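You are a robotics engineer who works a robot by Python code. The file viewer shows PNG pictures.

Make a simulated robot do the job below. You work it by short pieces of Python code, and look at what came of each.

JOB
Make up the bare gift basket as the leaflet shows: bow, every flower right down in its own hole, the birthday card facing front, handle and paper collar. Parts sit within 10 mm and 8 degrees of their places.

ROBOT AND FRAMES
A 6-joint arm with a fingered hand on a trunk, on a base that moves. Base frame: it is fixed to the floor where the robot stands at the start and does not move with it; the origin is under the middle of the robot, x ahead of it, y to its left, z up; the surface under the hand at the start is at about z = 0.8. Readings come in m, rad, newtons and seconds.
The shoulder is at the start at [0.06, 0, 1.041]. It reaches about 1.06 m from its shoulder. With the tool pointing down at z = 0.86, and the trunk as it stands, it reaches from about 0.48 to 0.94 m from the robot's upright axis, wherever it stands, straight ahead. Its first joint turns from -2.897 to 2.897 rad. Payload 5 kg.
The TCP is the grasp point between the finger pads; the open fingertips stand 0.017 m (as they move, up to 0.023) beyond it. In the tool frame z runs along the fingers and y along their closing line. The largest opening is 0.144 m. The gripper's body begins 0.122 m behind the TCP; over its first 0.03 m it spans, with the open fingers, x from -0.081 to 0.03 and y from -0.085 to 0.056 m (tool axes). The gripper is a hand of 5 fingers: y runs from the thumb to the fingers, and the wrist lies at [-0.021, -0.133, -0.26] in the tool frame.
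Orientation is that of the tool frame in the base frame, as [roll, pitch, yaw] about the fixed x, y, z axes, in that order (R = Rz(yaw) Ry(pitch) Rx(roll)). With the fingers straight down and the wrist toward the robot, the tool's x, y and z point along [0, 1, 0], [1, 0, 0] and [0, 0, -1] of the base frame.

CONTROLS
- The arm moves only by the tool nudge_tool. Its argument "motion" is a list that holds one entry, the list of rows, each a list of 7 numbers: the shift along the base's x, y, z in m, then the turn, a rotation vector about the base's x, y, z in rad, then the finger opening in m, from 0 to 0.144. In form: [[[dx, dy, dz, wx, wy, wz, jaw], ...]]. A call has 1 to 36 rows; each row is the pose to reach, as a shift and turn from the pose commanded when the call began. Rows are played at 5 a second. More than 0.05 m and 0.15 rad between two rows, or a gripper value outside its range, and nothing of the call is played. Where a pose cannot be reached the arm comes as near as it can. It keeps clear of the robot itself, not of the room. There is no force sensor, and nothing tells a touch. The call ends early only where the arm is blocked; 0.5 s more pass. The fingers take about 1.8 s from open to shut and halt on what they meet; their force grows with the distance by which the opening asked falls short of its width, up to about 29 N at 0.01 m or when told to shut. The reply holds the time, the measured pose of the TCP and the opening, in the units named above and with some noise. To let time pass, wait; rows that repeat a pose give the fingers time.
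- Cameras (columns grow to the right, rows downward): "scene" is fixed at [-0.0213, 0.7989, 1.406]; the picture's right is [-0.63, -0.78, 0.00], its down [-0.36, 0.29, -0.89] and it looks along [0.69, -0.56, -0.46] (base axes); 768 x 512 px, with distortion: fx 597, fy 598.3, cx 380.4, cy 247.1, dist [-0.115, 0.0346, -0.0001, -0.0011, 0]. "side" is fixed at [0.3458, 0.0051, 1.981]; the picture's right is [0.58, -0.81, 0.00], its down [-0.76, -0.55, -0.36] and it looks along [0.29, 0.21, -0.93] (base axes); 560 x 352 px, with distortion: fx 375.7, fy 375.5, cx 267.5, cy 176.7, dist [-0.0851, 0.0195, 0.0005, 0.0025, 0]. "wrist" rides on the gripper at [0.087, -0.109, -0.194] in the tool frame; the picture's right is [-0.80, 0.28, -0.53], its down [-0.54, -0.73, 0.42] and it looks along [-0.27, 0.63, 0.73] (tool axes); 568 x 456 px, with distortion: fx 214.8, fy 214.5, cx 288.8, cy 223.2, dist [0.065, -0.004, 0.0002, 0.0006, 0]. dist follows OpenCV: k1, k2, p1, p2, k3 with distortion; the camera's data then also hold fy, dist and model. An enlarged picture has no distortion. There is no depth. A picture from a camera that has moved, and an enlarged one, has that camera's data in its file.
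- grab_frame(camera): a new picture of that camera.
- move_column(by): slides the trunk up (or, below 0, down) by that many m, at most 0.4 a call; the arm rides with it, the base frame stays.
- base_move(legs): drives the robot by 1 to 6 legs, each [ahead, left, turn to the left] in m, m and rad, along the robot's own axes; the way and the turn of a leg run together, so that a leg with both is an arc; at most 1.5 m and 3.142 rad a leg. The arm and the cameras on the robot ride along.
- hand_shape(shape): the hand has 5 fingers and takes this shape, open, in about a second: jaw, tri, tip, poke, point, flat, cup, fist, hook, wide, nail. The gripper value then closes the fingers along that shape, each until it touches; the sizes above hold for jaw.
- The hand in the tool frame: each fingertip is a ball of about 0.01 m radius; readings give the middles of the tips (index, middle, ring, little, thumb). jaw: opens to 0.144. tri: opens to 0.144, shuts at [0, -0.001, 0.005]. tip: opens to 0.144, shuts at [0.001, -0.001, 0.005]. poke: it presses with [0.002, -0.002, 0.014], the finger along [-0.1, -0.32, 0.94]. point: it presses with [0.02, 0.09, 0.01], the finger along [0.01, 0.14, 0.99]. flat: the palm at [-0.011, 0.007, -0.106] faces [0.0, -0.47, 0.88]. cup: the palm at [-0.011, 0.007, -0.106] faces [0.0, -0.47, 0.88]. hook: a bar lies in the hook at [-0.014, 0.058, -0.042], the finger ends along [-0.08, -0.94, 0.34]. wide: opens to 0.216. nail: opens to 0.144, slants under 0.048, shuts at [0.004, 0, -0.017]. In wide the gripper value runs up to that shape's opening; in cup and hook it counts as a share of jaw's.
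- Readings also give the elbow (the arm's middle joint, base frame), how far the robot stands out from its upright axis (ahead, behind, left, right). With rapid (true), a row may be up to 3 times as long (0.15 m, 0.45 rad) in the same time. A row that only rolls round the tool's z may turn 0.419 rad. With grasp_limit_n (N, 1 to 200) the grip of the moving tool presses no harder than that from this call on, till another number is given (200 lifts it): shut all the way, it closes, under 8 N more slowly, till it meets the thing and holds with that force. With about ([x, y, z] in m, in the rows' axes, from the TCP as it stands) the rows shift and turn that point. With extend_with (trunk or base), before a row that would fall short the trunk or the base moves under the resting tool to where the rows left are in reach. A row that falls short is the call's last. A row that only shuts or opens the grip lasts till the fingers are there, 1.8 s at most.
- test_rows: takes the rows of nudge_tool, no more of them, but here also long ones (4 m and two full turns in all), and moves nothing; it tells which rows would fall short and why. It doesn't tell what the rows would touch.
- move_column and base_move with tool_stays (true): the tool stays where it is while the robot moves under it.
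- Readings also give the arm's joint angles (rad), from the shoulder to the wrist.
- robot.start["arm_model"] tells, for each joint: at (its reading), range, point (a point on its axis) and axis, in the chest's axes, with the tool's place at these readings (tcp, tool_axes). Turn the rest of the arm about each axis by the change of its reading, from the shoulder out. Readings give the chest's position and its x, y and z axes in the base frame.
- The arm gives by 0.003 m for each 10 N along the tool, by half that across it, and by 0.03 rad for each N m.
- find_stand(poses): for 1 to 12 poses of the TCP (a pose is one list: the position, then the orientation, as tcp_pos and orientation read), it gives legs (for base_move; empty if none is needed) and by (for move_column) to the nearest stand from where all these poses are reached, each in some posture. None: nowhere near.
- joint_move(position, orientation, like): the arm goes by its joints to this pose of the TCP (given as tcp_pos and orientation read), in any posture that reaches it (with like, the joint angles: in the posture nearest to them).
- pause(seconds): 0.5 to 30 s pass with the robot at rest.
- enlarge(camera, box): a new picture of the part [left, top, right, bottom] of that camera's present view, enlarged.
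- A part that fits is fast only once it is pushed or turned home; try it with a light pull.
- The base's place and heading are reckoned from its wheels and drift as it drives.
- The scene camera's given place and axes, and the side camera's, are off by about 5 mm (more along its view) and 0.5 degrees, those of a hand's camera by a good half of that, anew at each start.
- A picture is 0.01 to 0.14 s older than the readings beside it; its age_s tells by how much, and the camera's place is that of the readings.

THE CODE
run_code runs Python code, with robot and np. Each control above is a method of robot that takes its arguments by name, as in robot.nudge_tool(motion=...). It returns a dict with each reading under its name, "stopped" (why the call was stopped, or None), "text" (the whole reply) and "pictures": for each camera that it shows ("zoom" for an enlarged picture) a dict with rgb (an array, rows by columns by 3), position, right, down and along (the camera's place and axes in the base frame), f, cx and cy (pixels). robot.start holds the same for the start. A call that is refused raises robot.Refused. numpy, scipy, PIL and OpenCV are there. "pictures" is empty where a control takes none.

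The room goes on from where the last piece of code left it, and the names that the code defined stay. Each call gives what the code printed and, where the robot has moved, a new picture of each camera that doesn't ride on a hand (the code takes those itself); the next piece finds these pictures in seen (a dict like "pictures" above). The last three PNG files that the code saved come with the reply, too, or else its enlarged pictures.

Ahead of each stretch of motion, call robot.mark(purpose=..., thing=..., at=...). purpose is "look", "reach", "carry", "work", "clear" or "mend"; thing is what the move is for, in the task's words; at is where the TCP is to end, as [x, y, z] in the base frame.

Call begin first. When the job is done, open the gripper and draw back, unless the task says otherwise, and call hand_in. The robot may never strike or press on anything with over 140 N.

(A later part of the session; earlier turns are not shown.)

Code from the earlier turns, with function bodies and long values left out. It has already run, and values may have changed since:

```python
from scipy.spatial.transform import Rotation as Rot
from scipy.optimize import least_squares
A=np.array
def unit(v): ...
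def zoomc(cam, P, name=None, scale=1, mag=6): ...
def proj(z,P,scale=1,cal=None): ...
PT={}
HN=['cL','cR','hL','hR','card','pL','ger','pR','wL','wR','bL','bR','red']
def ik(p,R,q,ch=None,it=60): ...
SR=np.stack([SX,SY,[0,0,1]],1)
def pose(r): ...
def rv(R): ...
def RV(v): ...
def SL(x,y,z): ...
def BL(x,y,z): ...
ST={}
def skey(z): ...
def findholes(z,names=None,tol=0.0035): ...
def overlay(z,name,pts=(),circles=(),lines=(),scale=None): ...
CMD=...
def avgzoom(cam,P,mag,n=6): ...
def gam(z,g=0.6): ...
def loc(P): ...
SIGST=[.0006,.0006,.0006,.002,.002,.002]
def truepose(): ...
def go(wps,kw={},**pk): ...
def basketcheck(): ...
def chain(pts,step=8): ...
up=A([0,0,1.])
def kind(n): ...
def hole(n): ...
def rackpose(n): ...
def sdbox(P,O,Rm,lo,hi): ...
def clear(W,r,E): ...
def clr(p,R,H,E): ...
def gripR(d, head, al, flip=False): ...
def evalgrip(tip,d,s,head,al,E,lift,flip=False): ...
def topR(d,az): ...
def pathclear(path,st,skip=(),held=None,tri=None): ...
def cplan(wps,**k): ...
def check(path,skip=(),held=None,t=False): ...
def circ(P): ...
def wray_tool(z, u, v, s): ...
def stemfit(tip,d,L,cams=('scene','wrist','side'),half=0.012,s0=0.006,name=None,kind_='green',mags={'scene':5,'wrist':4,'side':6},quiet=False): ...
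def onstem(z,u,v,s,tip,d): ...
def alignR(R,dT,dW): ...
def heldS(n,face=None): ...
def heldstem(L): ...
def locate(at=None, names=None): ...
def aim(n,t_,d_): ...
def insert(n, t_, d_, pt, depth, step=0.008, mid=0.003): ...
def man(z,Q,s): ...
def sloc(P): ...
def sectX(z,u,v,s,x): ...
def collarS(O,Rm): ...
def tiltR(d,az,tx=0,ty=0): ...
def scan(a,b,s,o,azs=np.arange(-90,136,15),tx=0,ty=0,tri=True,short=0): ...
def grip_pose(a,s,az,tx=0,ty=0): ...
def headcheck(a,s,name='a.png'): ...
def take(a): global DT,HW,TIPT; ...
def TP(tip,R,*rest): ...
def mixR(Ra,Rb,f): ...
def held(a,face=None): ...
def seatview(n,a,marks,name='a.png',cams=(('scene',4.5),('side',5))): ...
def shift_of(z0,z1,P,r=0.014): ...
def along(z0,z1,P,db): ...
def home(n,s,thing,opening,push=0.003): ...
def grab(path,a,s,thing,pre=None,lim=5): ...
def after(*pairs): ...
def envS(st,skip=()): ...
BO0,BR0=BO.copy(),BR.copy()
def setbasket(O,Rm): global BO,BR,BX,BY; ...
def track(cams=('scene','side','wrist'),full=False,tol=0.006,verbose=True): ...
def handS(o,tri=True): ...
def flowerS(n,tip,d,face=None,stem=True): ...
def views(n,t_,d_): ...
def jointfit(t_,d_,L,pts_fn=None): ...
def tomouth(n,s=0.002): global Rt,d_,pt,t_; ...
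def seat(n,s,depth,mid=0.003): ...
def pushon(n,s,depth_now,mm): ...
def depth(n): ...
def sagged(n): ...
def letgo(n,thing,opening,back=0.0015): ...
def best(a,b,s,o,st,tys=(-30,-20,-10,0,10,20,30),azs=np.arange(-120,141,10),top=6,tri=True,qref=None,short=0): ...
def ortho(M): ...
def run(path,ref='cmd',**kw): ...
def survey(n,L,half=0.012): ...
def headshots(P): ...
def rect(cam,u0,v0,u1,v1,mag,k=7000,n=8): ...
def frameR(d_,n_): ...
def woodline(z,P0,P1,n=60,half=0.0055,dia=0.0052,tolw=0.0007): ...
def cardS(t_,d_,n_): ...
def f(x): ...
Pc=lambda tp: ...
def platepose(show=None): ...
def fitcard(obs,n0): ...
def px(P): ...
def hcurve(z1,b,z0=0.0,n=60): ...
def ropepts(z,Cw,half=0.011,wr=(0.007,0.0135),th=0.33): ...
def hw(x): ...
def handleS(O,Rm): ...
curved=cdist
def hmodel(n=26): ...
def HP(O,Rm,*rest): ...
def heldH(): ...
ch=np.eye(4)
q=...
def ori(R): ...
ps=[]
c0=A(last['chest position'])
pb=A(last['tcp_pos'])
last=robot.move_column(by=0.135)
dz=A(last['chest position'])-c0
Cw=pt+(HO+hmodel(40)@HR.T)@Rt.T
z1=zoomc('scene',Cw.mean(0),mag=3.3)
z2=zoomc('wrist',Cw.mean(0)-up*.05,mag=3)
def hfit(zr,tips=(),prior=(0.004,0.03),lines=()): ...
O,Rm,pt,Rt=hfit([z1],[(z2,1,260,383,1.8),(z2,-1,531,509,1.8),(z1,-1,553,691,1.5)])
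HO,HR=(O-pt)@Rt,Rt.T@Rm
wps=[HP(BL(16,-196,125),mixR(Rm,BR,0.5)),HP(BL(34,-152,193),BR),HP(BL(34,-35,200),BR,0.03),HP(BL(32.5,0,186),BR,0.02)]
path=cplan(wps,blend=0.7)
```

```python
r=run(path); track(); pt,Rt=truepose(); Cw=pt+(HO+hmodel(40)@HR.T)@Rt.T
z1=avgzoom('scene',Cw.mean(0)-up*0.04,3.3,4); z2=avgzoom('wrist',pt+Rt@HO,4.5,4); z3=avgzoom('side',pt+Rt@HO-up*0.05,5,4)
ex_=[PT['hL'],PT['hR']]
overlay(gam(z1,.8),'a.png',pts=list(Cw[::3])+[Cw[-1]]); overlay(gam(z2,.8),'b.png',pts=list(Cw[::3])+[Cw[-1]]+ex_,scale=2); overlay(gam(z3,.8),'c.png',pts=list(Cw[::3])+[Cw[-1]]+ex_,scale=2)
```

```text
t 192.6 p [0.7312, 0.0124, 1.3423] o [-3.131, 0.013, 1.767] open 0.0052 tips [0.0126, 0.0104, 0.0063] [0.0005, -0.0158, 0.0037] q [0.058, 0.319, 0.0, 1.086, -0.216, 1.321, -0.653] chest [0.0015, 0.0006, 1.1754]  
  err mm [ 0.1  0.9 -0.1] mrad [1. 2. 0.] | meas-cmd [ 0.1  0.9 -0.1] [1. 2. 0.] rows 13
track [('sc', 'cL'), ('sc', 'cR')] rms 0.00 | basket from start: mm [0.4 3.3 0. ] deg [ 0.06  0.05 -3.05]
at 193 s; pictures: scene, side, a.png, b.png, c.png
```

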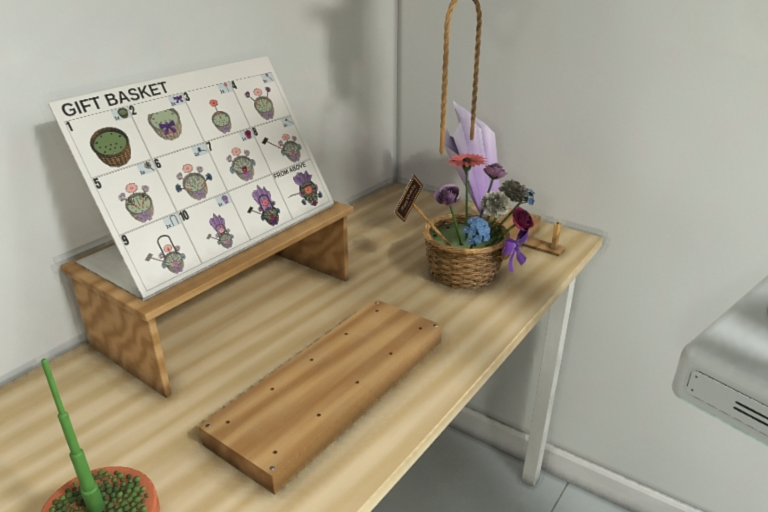

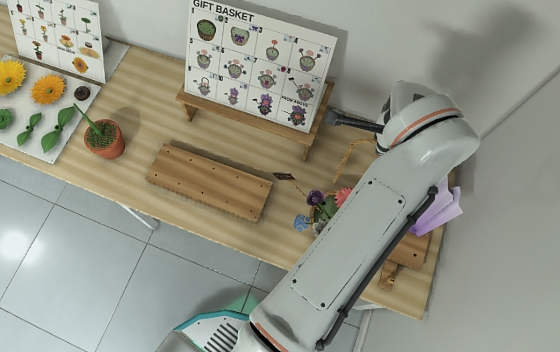

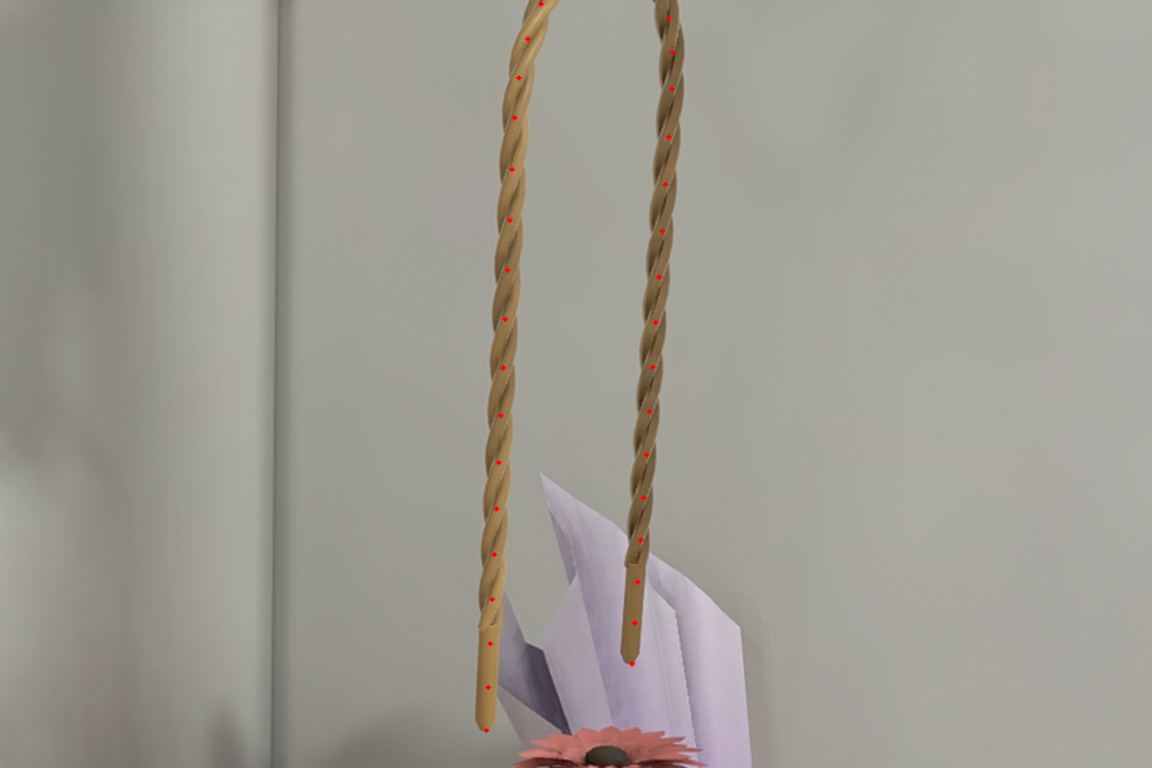

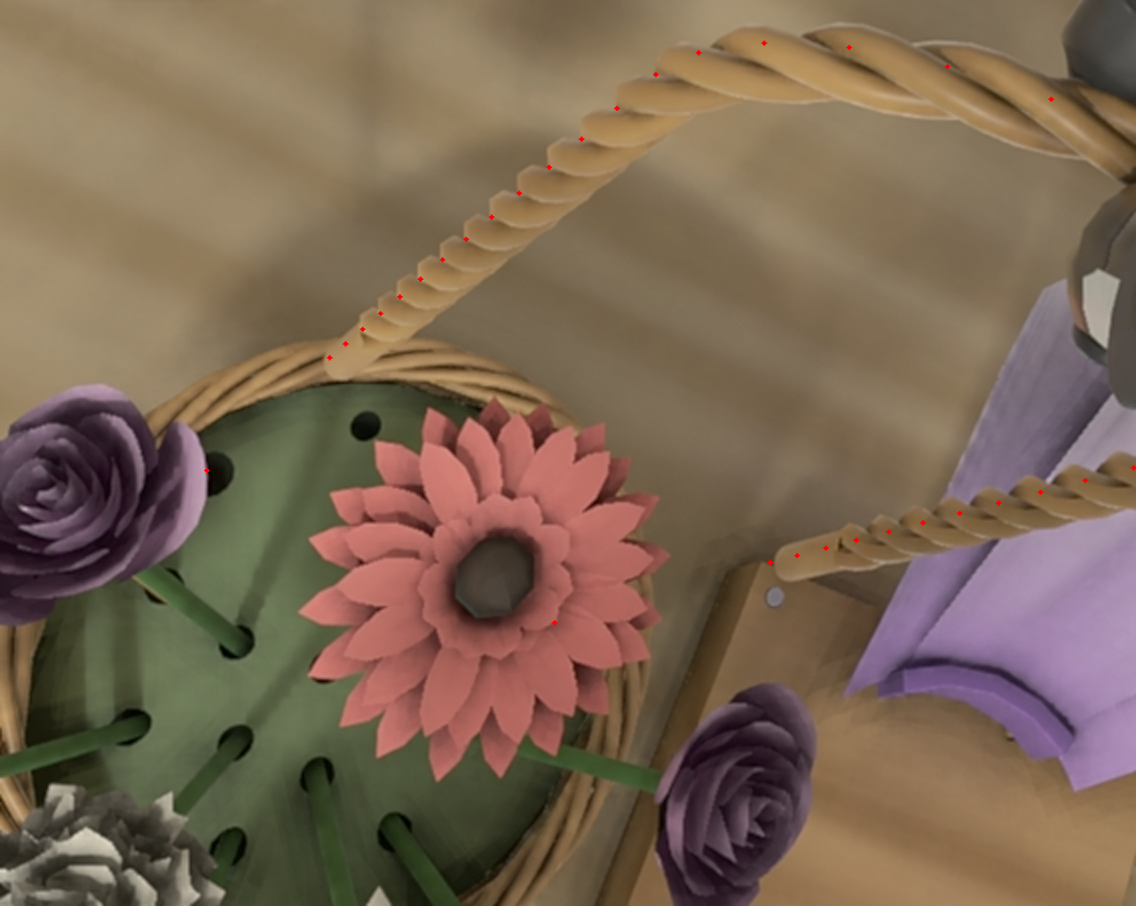

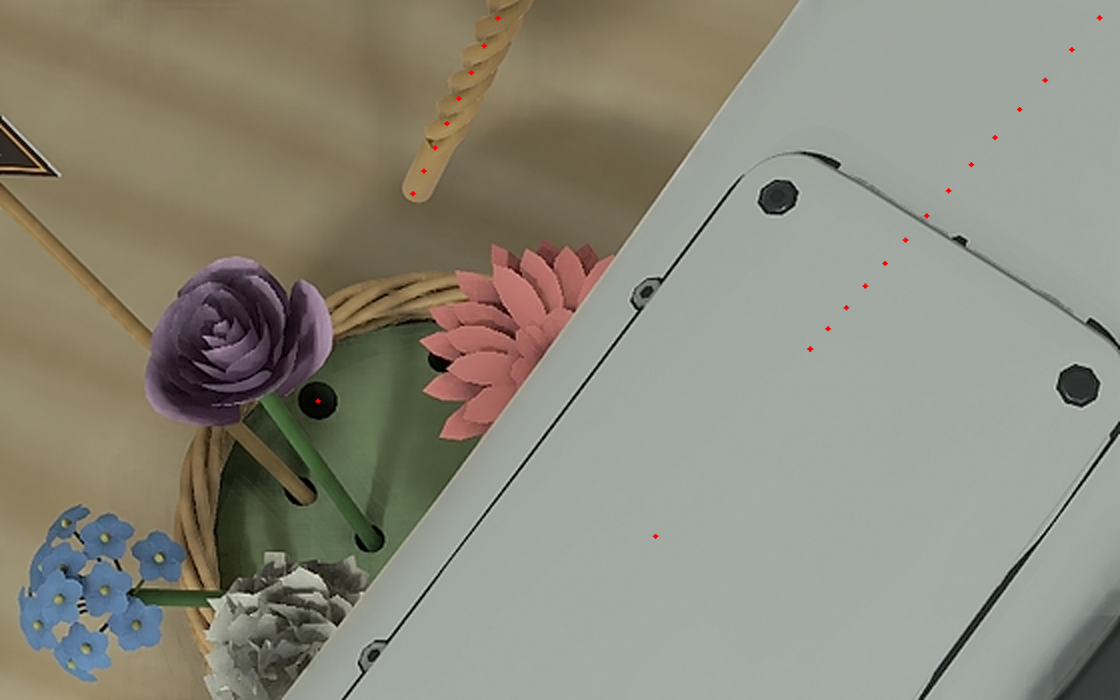

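```python
def hfit(zr,tips=(),lines=(),holes=(),prior=(0.004,0.03),zw=None):
    key=skey(zw) if zw else None
    if key: ST[key]=np.zeros(6)
    pt,Rt=pose(last); Ra=Rt@HR; Pa=pt+Rt@HO+Ra@A([0,0,.2753]); Cm=hmodel(60)-[0,0,.2753]
    W_=lambda x,C:Pa+x[:3]+C@(RV(x[3:6])@Ra).T
    x=np.zeros(12)
    for it in range(2):
        rp=[(z,ropepts(z,W_(x,Cm))) for z in zr]; rp=[(z,p) for z,p in rp if len(p)>5]
        def f(x):
            if key: ST[key]=x[6:]
            r=[curved(z,W_(x,Cm),p[:,:2])/1.2 for z,p in rp]+[curved(z,W_(x,Cm),A(p))/0.7 for z,p in lines]
            r+=[(proj(z,W_(x,A([0,sd*.0547,-.2753+.003])),s)-[u,v])/s/0.4 for z,sd,u,v,s in tips]
            r+=[(proj(z,PT[n],s)-[u,v])/s/0.3 for z,n,u,v,s in holes]
            return np.r_[np.concatenate(r),x[:3]/prior[0],x[3:6]/prior[1],x[6:]/SIGST]
        s=least_squares(f,x,loss='soft_l1',x_scale=.001); x=s.x; f(x)
    Rm=RV(x[3:6])@Ra; O=W_(x,A([0,0,-.2753])); k=2*len(tips)+2*len(holes)
    print('hfit n',[len(p) for z,p in rp],'shift',(x[:3]@BR*1000).round(1),'turn',np.degrees(x[3:6]@BR).round(2),'rms %.2f'%np.sqrt(np.mean(s.fun**2)),s.fun[-12-k:-12].round(1),'station',(x[6:]*1000).round(1))
    print(' tips',loc(O+Rm[:,1]*.0547),loc(O-Rm[:,1]*.0547),'tilt',np.degrees(rv(Rm@BR.T)@BR).round(2))
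    return O,Rm
print(SIGST)
# basket from the fixed cameras, with the hole picked in the side view
setbasket(BO0+BR0@A([0.0004,0.0036,0]),RV(BR0@np.radians([0.06,0.05,-3.16]))@BR0)
print(proj(z3,PT['hL'],2),proj(z2,PT['hL'],2),proj(z2,PT['cL'],2)); print(findholes(z3,['hL']),findholes(z2,['cL']))
O,Rm=hfit([z1],[(z1,1,485,724,1.5),(z1,-1,630,657,1.5),(z3,1,416,190,2),(z2,1,341,364,2),(z2,-1,792,565,2)],[man(z3,[(455,110),(490,40)],2),man(z2,[(400,316),(500,232),(600,145),(900,535),(1000,506),(1100,478)],2)],[(z2,'cL',365.5,426,2),(z2,'hL',213,471,2)],zw=z2)
Cw=O+hmodel(40)@Rm.T; overlay(gam(z2,.8),'b.png',pts=list(Cw[::3])+[Cw[-1]]+[PT[n] for n in HN],scale=2)
```

```text
[0.0006, 0.0006, 0.0006, 0.002, 0.002, 0.002]
[317.2984 400.0093] [206.0729 469.3178] [361.4285 421.591 ]
{} {}
hfit n [131] shift [ 0.1 -0.4 -0.9] turn [-0.02 -0.17  0.38] rms 1.23 [  1.2   0.1  -0.2   0.4   0.8  -0.7   1.3  -3.  -10.2  -2.5   3.3   0.4  -0.8   5.4] station [-0.8 -1.9  0.  -1.  -1.1  0.7]
 tips [ 32.8  55.4 185.1] [ 33.8 -54.  185. ] tilt [ 0.08 -0.09  0.55]
at 193 s; pictures: b.png
```

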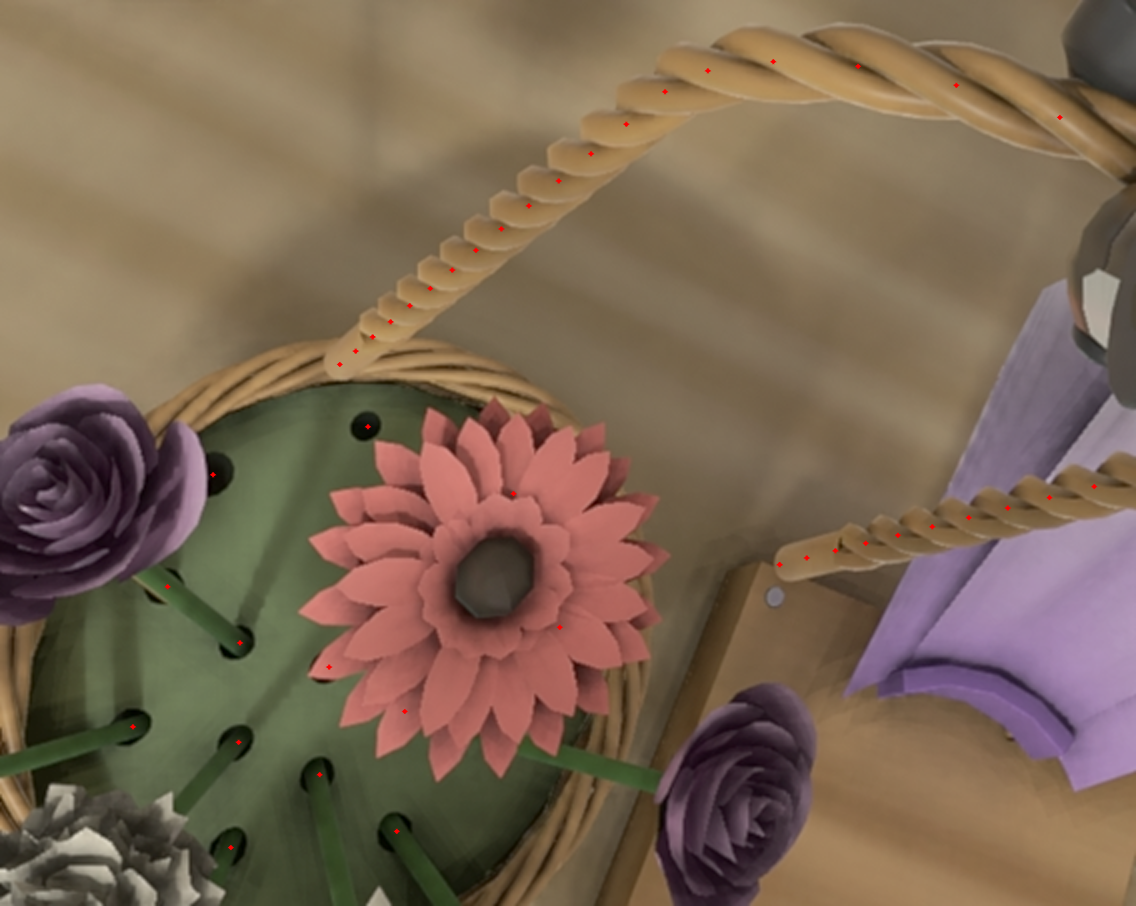

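```python
def hmove(O,Rm,Ot,Rt_=None):
    # command that brings the measured handle pose (O,Rm) to Ot
    dR=(BR if Rt_ is None else Rt_)@Rm.T; return Ot+dR@(CMD[0]-O),dR@CMD[1]
Hc=(PT['hL']+PT['hR'])/2; print(loc(Hc))
HO,HR=(O-CMD[0])@CMD[1],CMD[1].T@Rm
path=cplan([HP(Hc+up*0.165,BR,0.02),HP(Hc+up*0.007,BR,0.024)],ease=2.5); check(path,skip=('handle',),held=heldH())
r=run(path); track()
Cw=CMD[0]+(HO+hmodel(40)@HR.T)@CMD[1].T
z1=avgzoom('scene',Cw.mean(0),3.2,4); z4=avgzoom('scene',Hc+up*0.025,8,4); z2=avgzoom('wrist',Hc,4.5,4); z3=avgzoom('side',PT['hL']+up*0.03,8,4)
overlay(gam(z4,.8),'a.png',pts=list(Cw[::3])+[Cw[-1]]+ex_); overlay(gam(z2,.8),'b.png',pts=list(Cw[::3])+[Cw[-1]]+ex_,scale=2); overlay(gam(z3,.8),'c.png',pts=list(Cw[::3])+[Cw[-1]]+ex_,scale=2)
```

```text
[32.3 -0.  -0. ]
rows 10 clear [19, 14, 13, 13, 13, 14, 13, 3, 2, 1]
ik err 0.0000 max dq [0.   0.01 0.   0.07 0.03 0.07 0.02] end [ 0.05  0.29  0.    1.56  0.    0.79 -0.57] min|q5| 0.79
t 194.9 p [0.7302, 0.012, 1.1656] o [-3.128, 0.014, 1.76] open 0.0051 tips [0.0118, 0.0101, 0.0056] [-0.0001, -0.015, 0.003] q [0.056, 0.291, 0.0, 1.555, 0.005, 0.796, -0.579] chest [0.0015, 0.0006, 1.1754]  
  err mm [-0.2  0.8  1.2] mrad [2. 3. 3.] | meas-cmd [-0.2  0.8  1.2] [2. 3. 3.] rows 10
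track [('sc', 'cL'), ('sc', 'cR'), ('wr', 'cL')] rms 0.01 | basket from start: mm [ 0.4  3.3 -0. ] deg [ 0.06  0.05 -3.06]
at 195 s; pictures: scene, side, a.png, b.png, c.png
```

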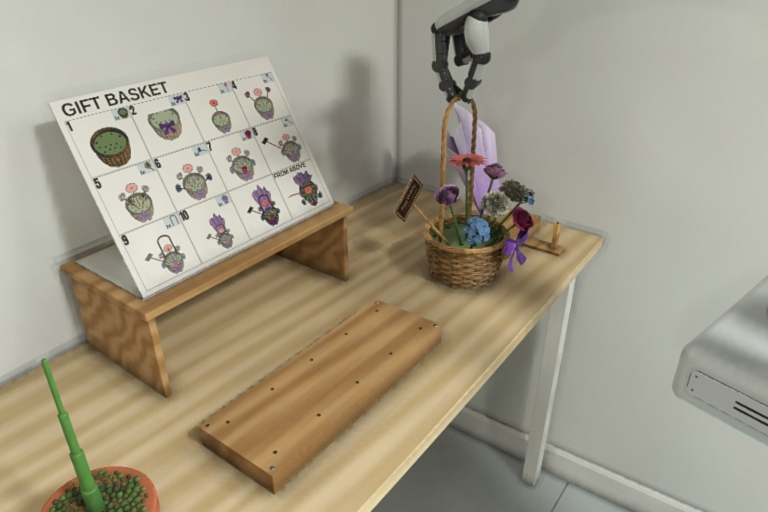

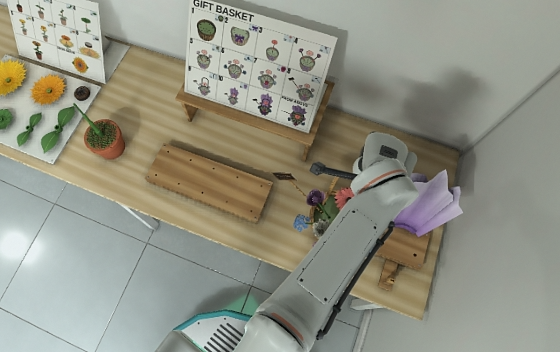

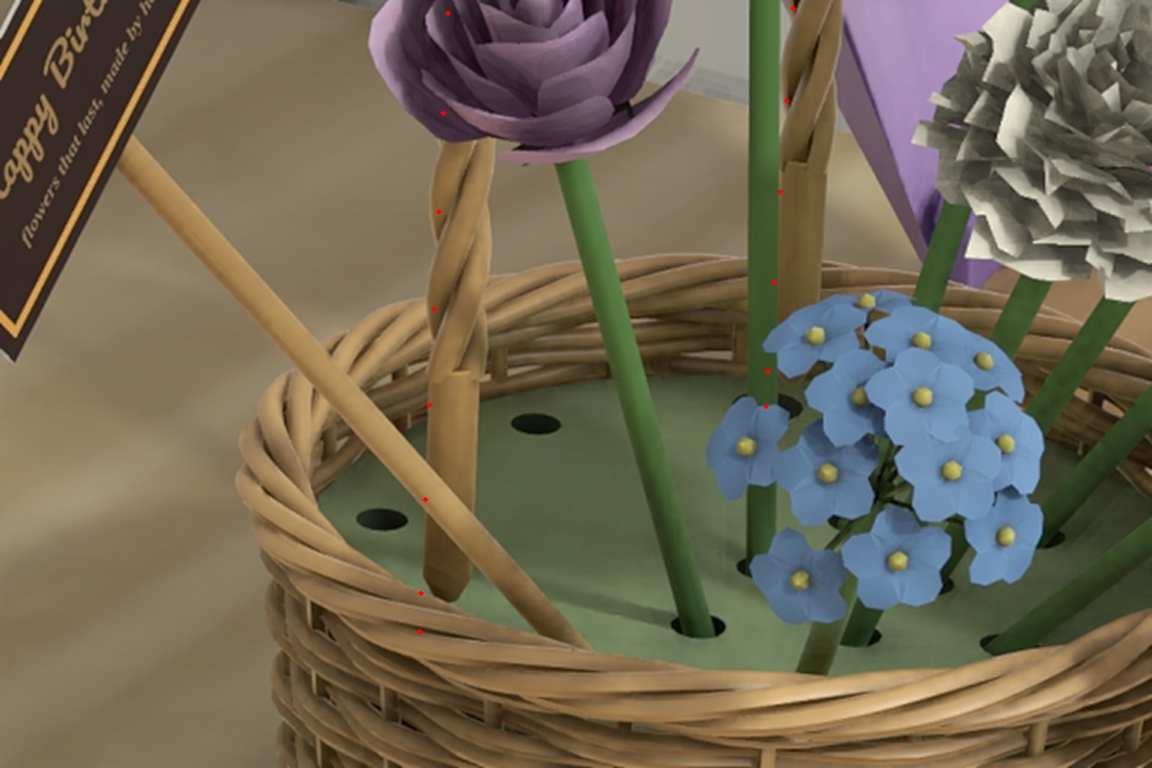

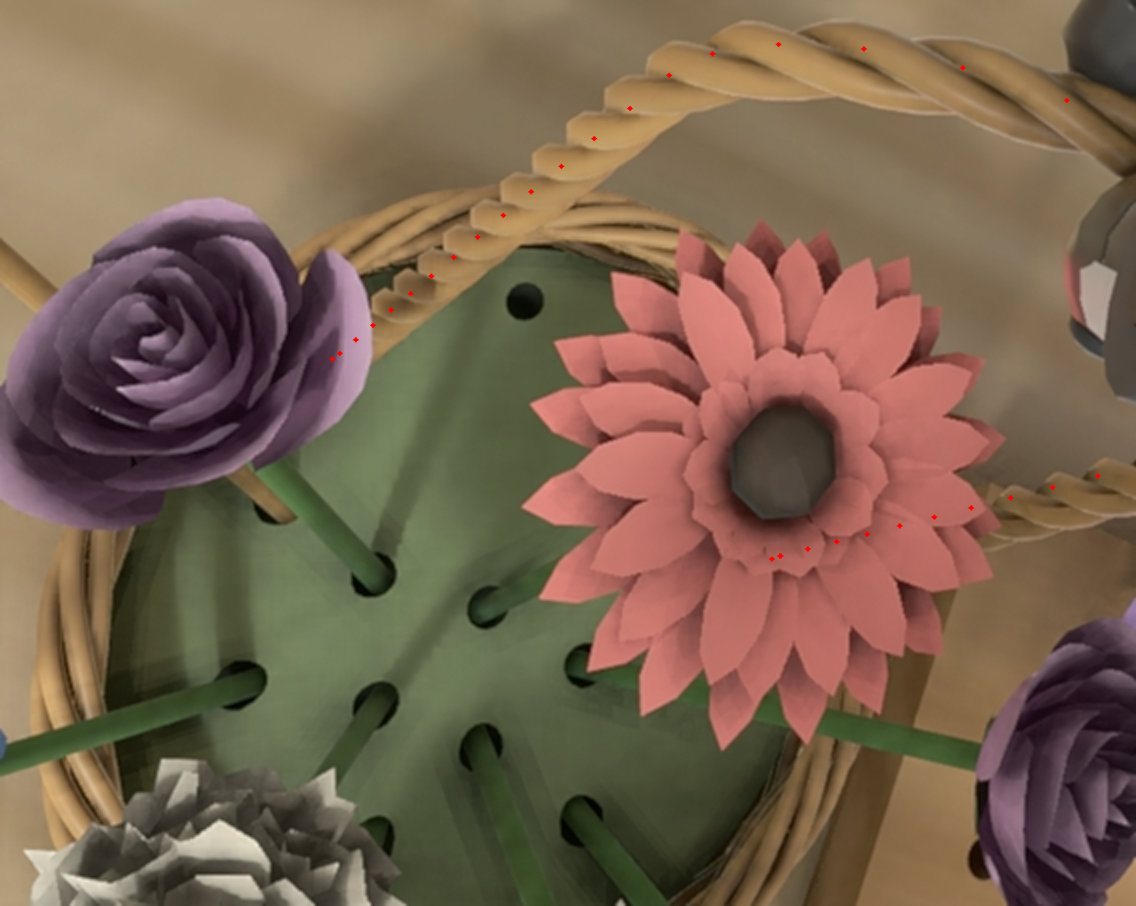

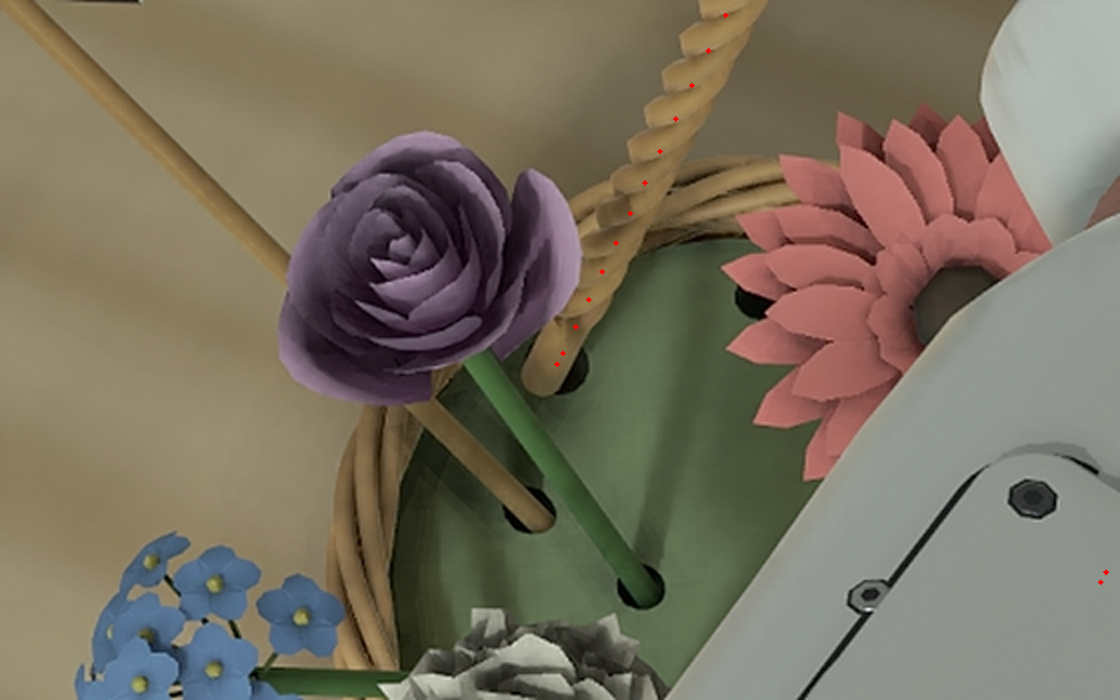

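```python
setbasket(BO0+BR0@A([0.0004,0.0035,0]),RV(BR0@np.radians([0.06,0.05,-3.13]))@BR0)
p_,R_=pose(last)
O,Rm=hfit([z1],[(z4,1,446,585,1.5),(z3,1,543,375,2)],[man(z4,[(453,400),(451,450),(803,190),(799,280)],1.5),man(z3,[(648,170),(716,40)],2),man(z2,[(410,307),(520,210),(600,135),(1020,512),(1100,490)],2)],[(z2,'cL',524,301,2),(z2,'pL',373,574,2),(z2,'bL',243,685,2),(z2,'ger',487,606,2)],zw=z2)
Cw=O+hmodel(40)@Rm.T; ex_=[PT[n] for n in HN]
overlay(gam(z4,.8),'a.png',pts=list(Cw[::2])+[Cw[-1]]+ex_); overlay(gam(z2,.8),'b.png',pts=list(Cw[::3])+[Cw[-1]]+ex_,scale=2); overlay(gam(z3,.8),'c.png',pts=list(Cw[::3])+[Cw[-1]]+ex_,scale=2)
```

```text
hfit n [111] shift [-0.2 -2.5 -0.8] turn [ 0.69  1.12 -0.13] rms 1.23 [ 1.1 -0.7 -0.1 -5.2  0.8 -0.5  0.3  1.7 -7.7 -0.8  0.6  1.7] station [ 0.1 -0.3 -0.4 -1.2 -0.2 -0.2]
 tips [25.9 57.1  8.4] [ 25.9 -52.3   6.8] tilt [ 0.82  1.28 -0.  ]
at 195 s; pictures: a.png, b.png, c.png
```

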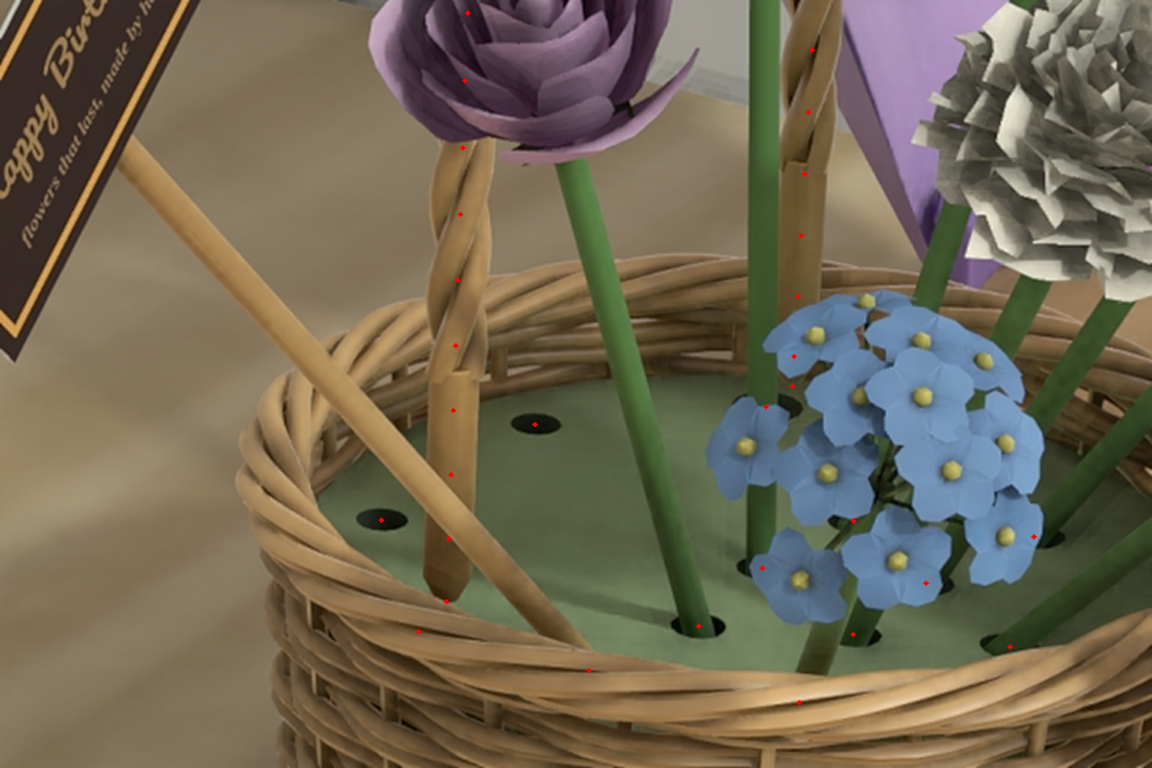

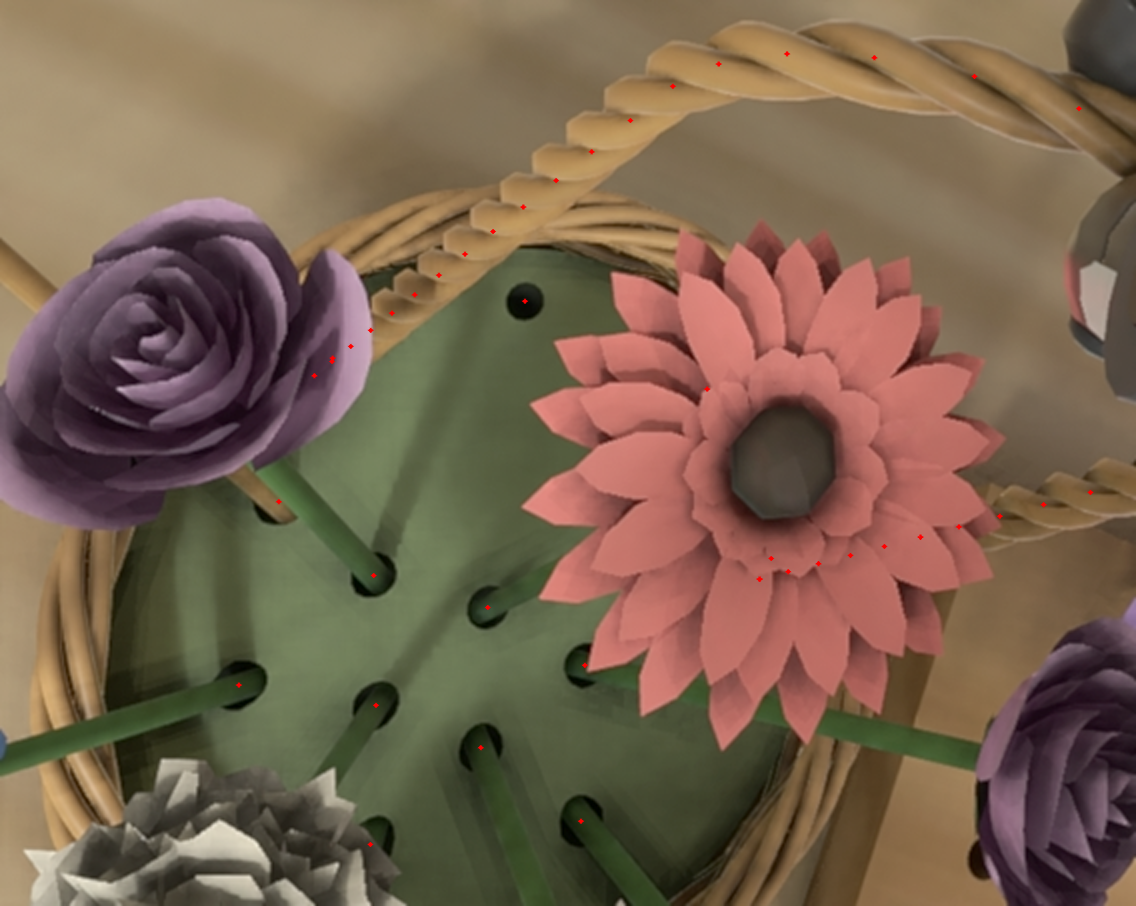

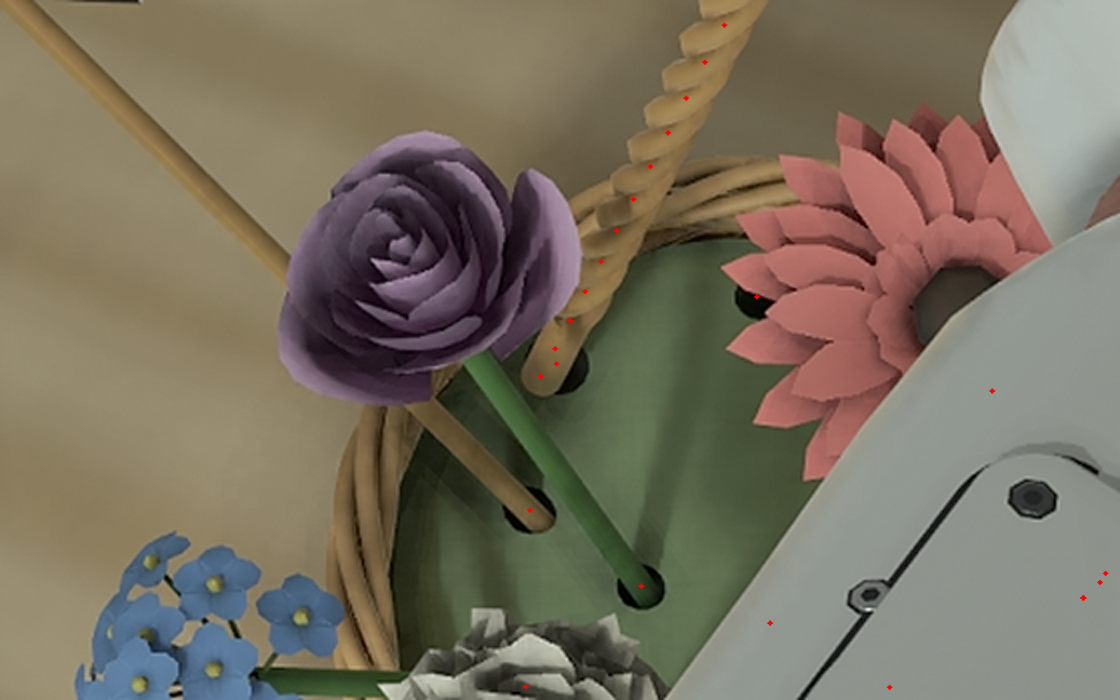

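```python
Hc=(PT['hL']+PT['hR'])/2
HO,HR=(O-CMD[0])@CMD[1],CMD[1].T@Rm
path=cplan([HP(Hc+up*0.003,BR,0.003)],ease=1.2); r=run(path)
Cw=CMD[0]+(HO+hmodel(40)@HR.T)@CMD[1].T
z1=avgzoom('scene',Cw.mean(0),3.2,4); z4=avgzoom('scene',Hc+up*0.025,8,4); z2=avgzoom('wrist',Hc,4.5,4); z3=avgzoom('side',PT['hL']+up*0.03,8,4)
overlay(gam(z4,.8),'a.png',pts=list(Cw[::3])+[Cw[-1]]+ex_); overlay(gam(z3,.8),'c.png',pts=list(Cw[::3])+[Cw[-1]]+ex_,scale=2)
```

```text
t 195.9 p [0.7313, 0.0125, 1.1605] o [3.132, 0.031, 1.76] open 0.0051 tips [0.0118, 0.0101, 0.0056] [-0.0001, -0.015, 0.003] q [0.049, 0.278, 0.0, 1.592, 0.016, 0.737, -0.564] chest [0.0014, 0.0006, 1.1754]  
  err mm [ 1.2 -0.3  0.6] mrad [-2.  2.  3.] | meas-cmd [ 1.2 -0.3  0.6] [-2.  2.  3.] rows 3
at 196 s; pictures: scene, side, a.png, c.png
```

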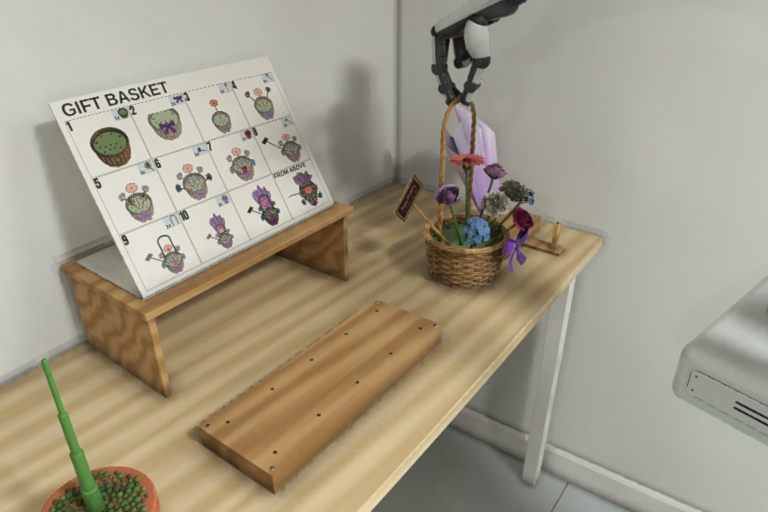

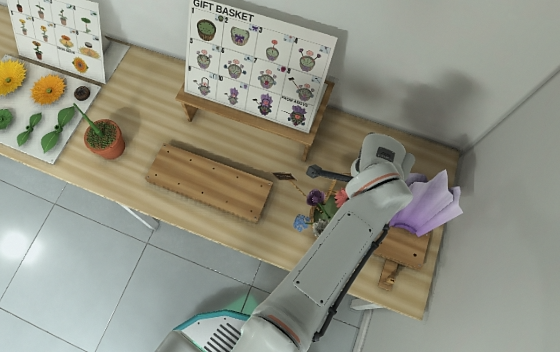

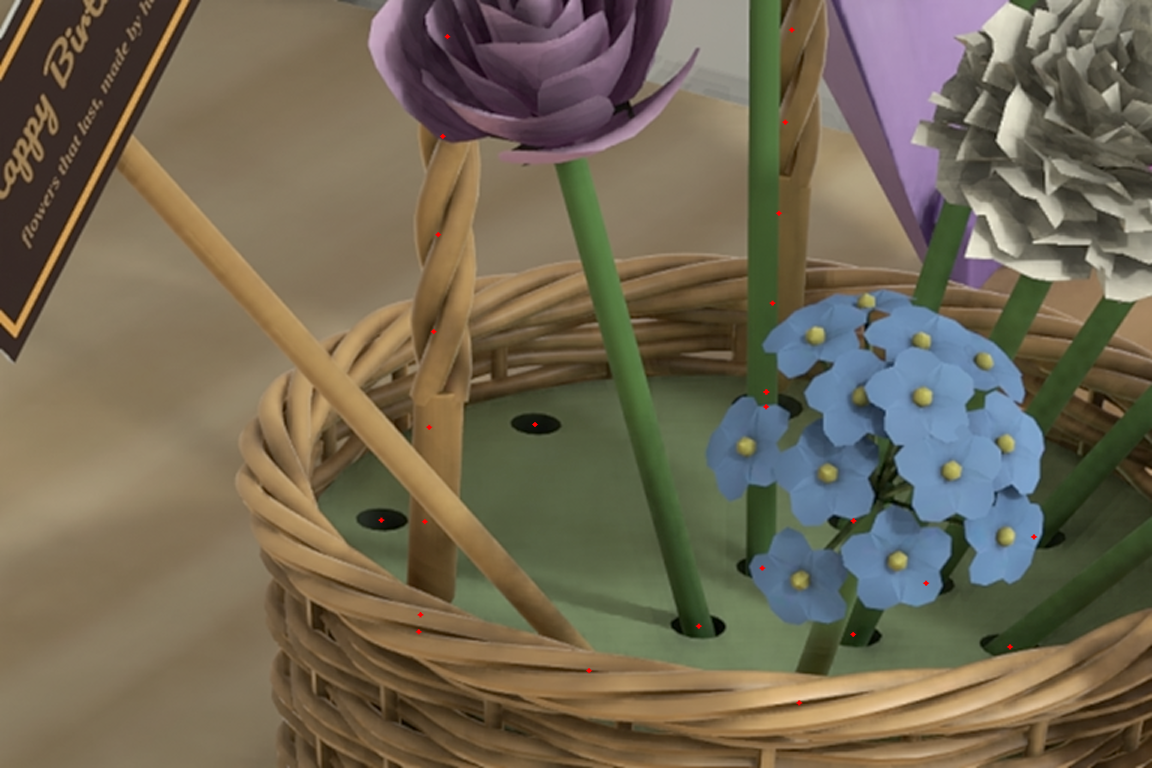

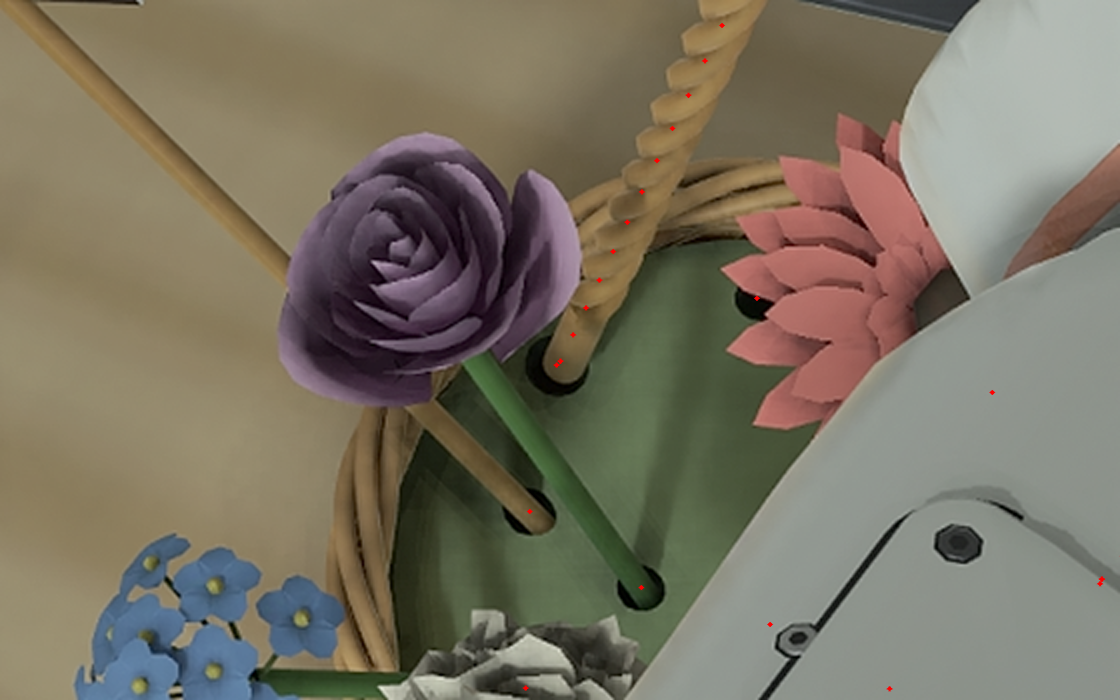

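```python
cor=BX*0.0006+BY*0.0011
path=cplan([HP(Hc+cor+up*0.001,BR,0.002),HP(Hc+cor-up*0.0365,BR,0.007)],blend=0.3,ease=1.5); print(len(path)); r=run(path); print(last['fingertips']); track()
Cw=CMD[0]+(HO+hmodel(40)@HR.T)@CMD[1].T
z1=avgzoom('scene',Cw.mean(0)+up*.02,3.2,4); z4=avgzoom('scene',Hc+up*0.025,8,4); z3=avgzoom('side',PT['hL']+up*0.03,8,4)
overlay(gam(z4,.8),'a.png',pts=list(Cw[::3])+[Cw[-1]]); overlay(gam(z1,.8),'b.png',pts=list(Cw[::3])); overlay(gam(z3,.8),'c.png',pts=list(Cw[::3]),scale=1.5)
O,Rm=hfit([z1])
```

```text
8
t 197.8 p [0.7306, 0.0144, 1.1233] o [3.132, 0.031, 1.76] open 0.0051 tips [0.0118, 0.0101, 0.0056] [-0.0001, -0.015, 0.003] q [0.047, 0.307, 0.0, 1.649, 0.068, 0.637, -0.567] chest [0.0014, 0.0006, 1.1754]  
  err mm [0.1 0.4 2.9] mrad [-2.  2.  3.] | meas-cmd [0.1 0.4 2.9] [-2.  2.  3.] rows 8
[[0.0118, 0.0101, 0.0056], [-0.0134, 0.011, 0.0047], [-0.0348, -0.0064, -0.0939], [-0.0521, -0.0077, -0.1], [-0.0001, -0.015, 0.003]]
track [('sc', 'cR'), ('wr', 'cL')] rms 0.09 | basket from start: mm [0.3 3.4 0. ] deg [ 0.06  0.05 -3.03]
hfit n [70] shift [-0.5  0.3 -1. ] turn [0.36 0.27 0.21] rms 1.18 [] station [0. 0. 0. 0. 0. 0.]
 tips [ 30.3  57.8 -34.3] [ 30.9 -51.6 -34.9] tilt [0.29 0.42 0.31]
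at 198 s; pictures: scene, side, a.png, b.png, c.png
```

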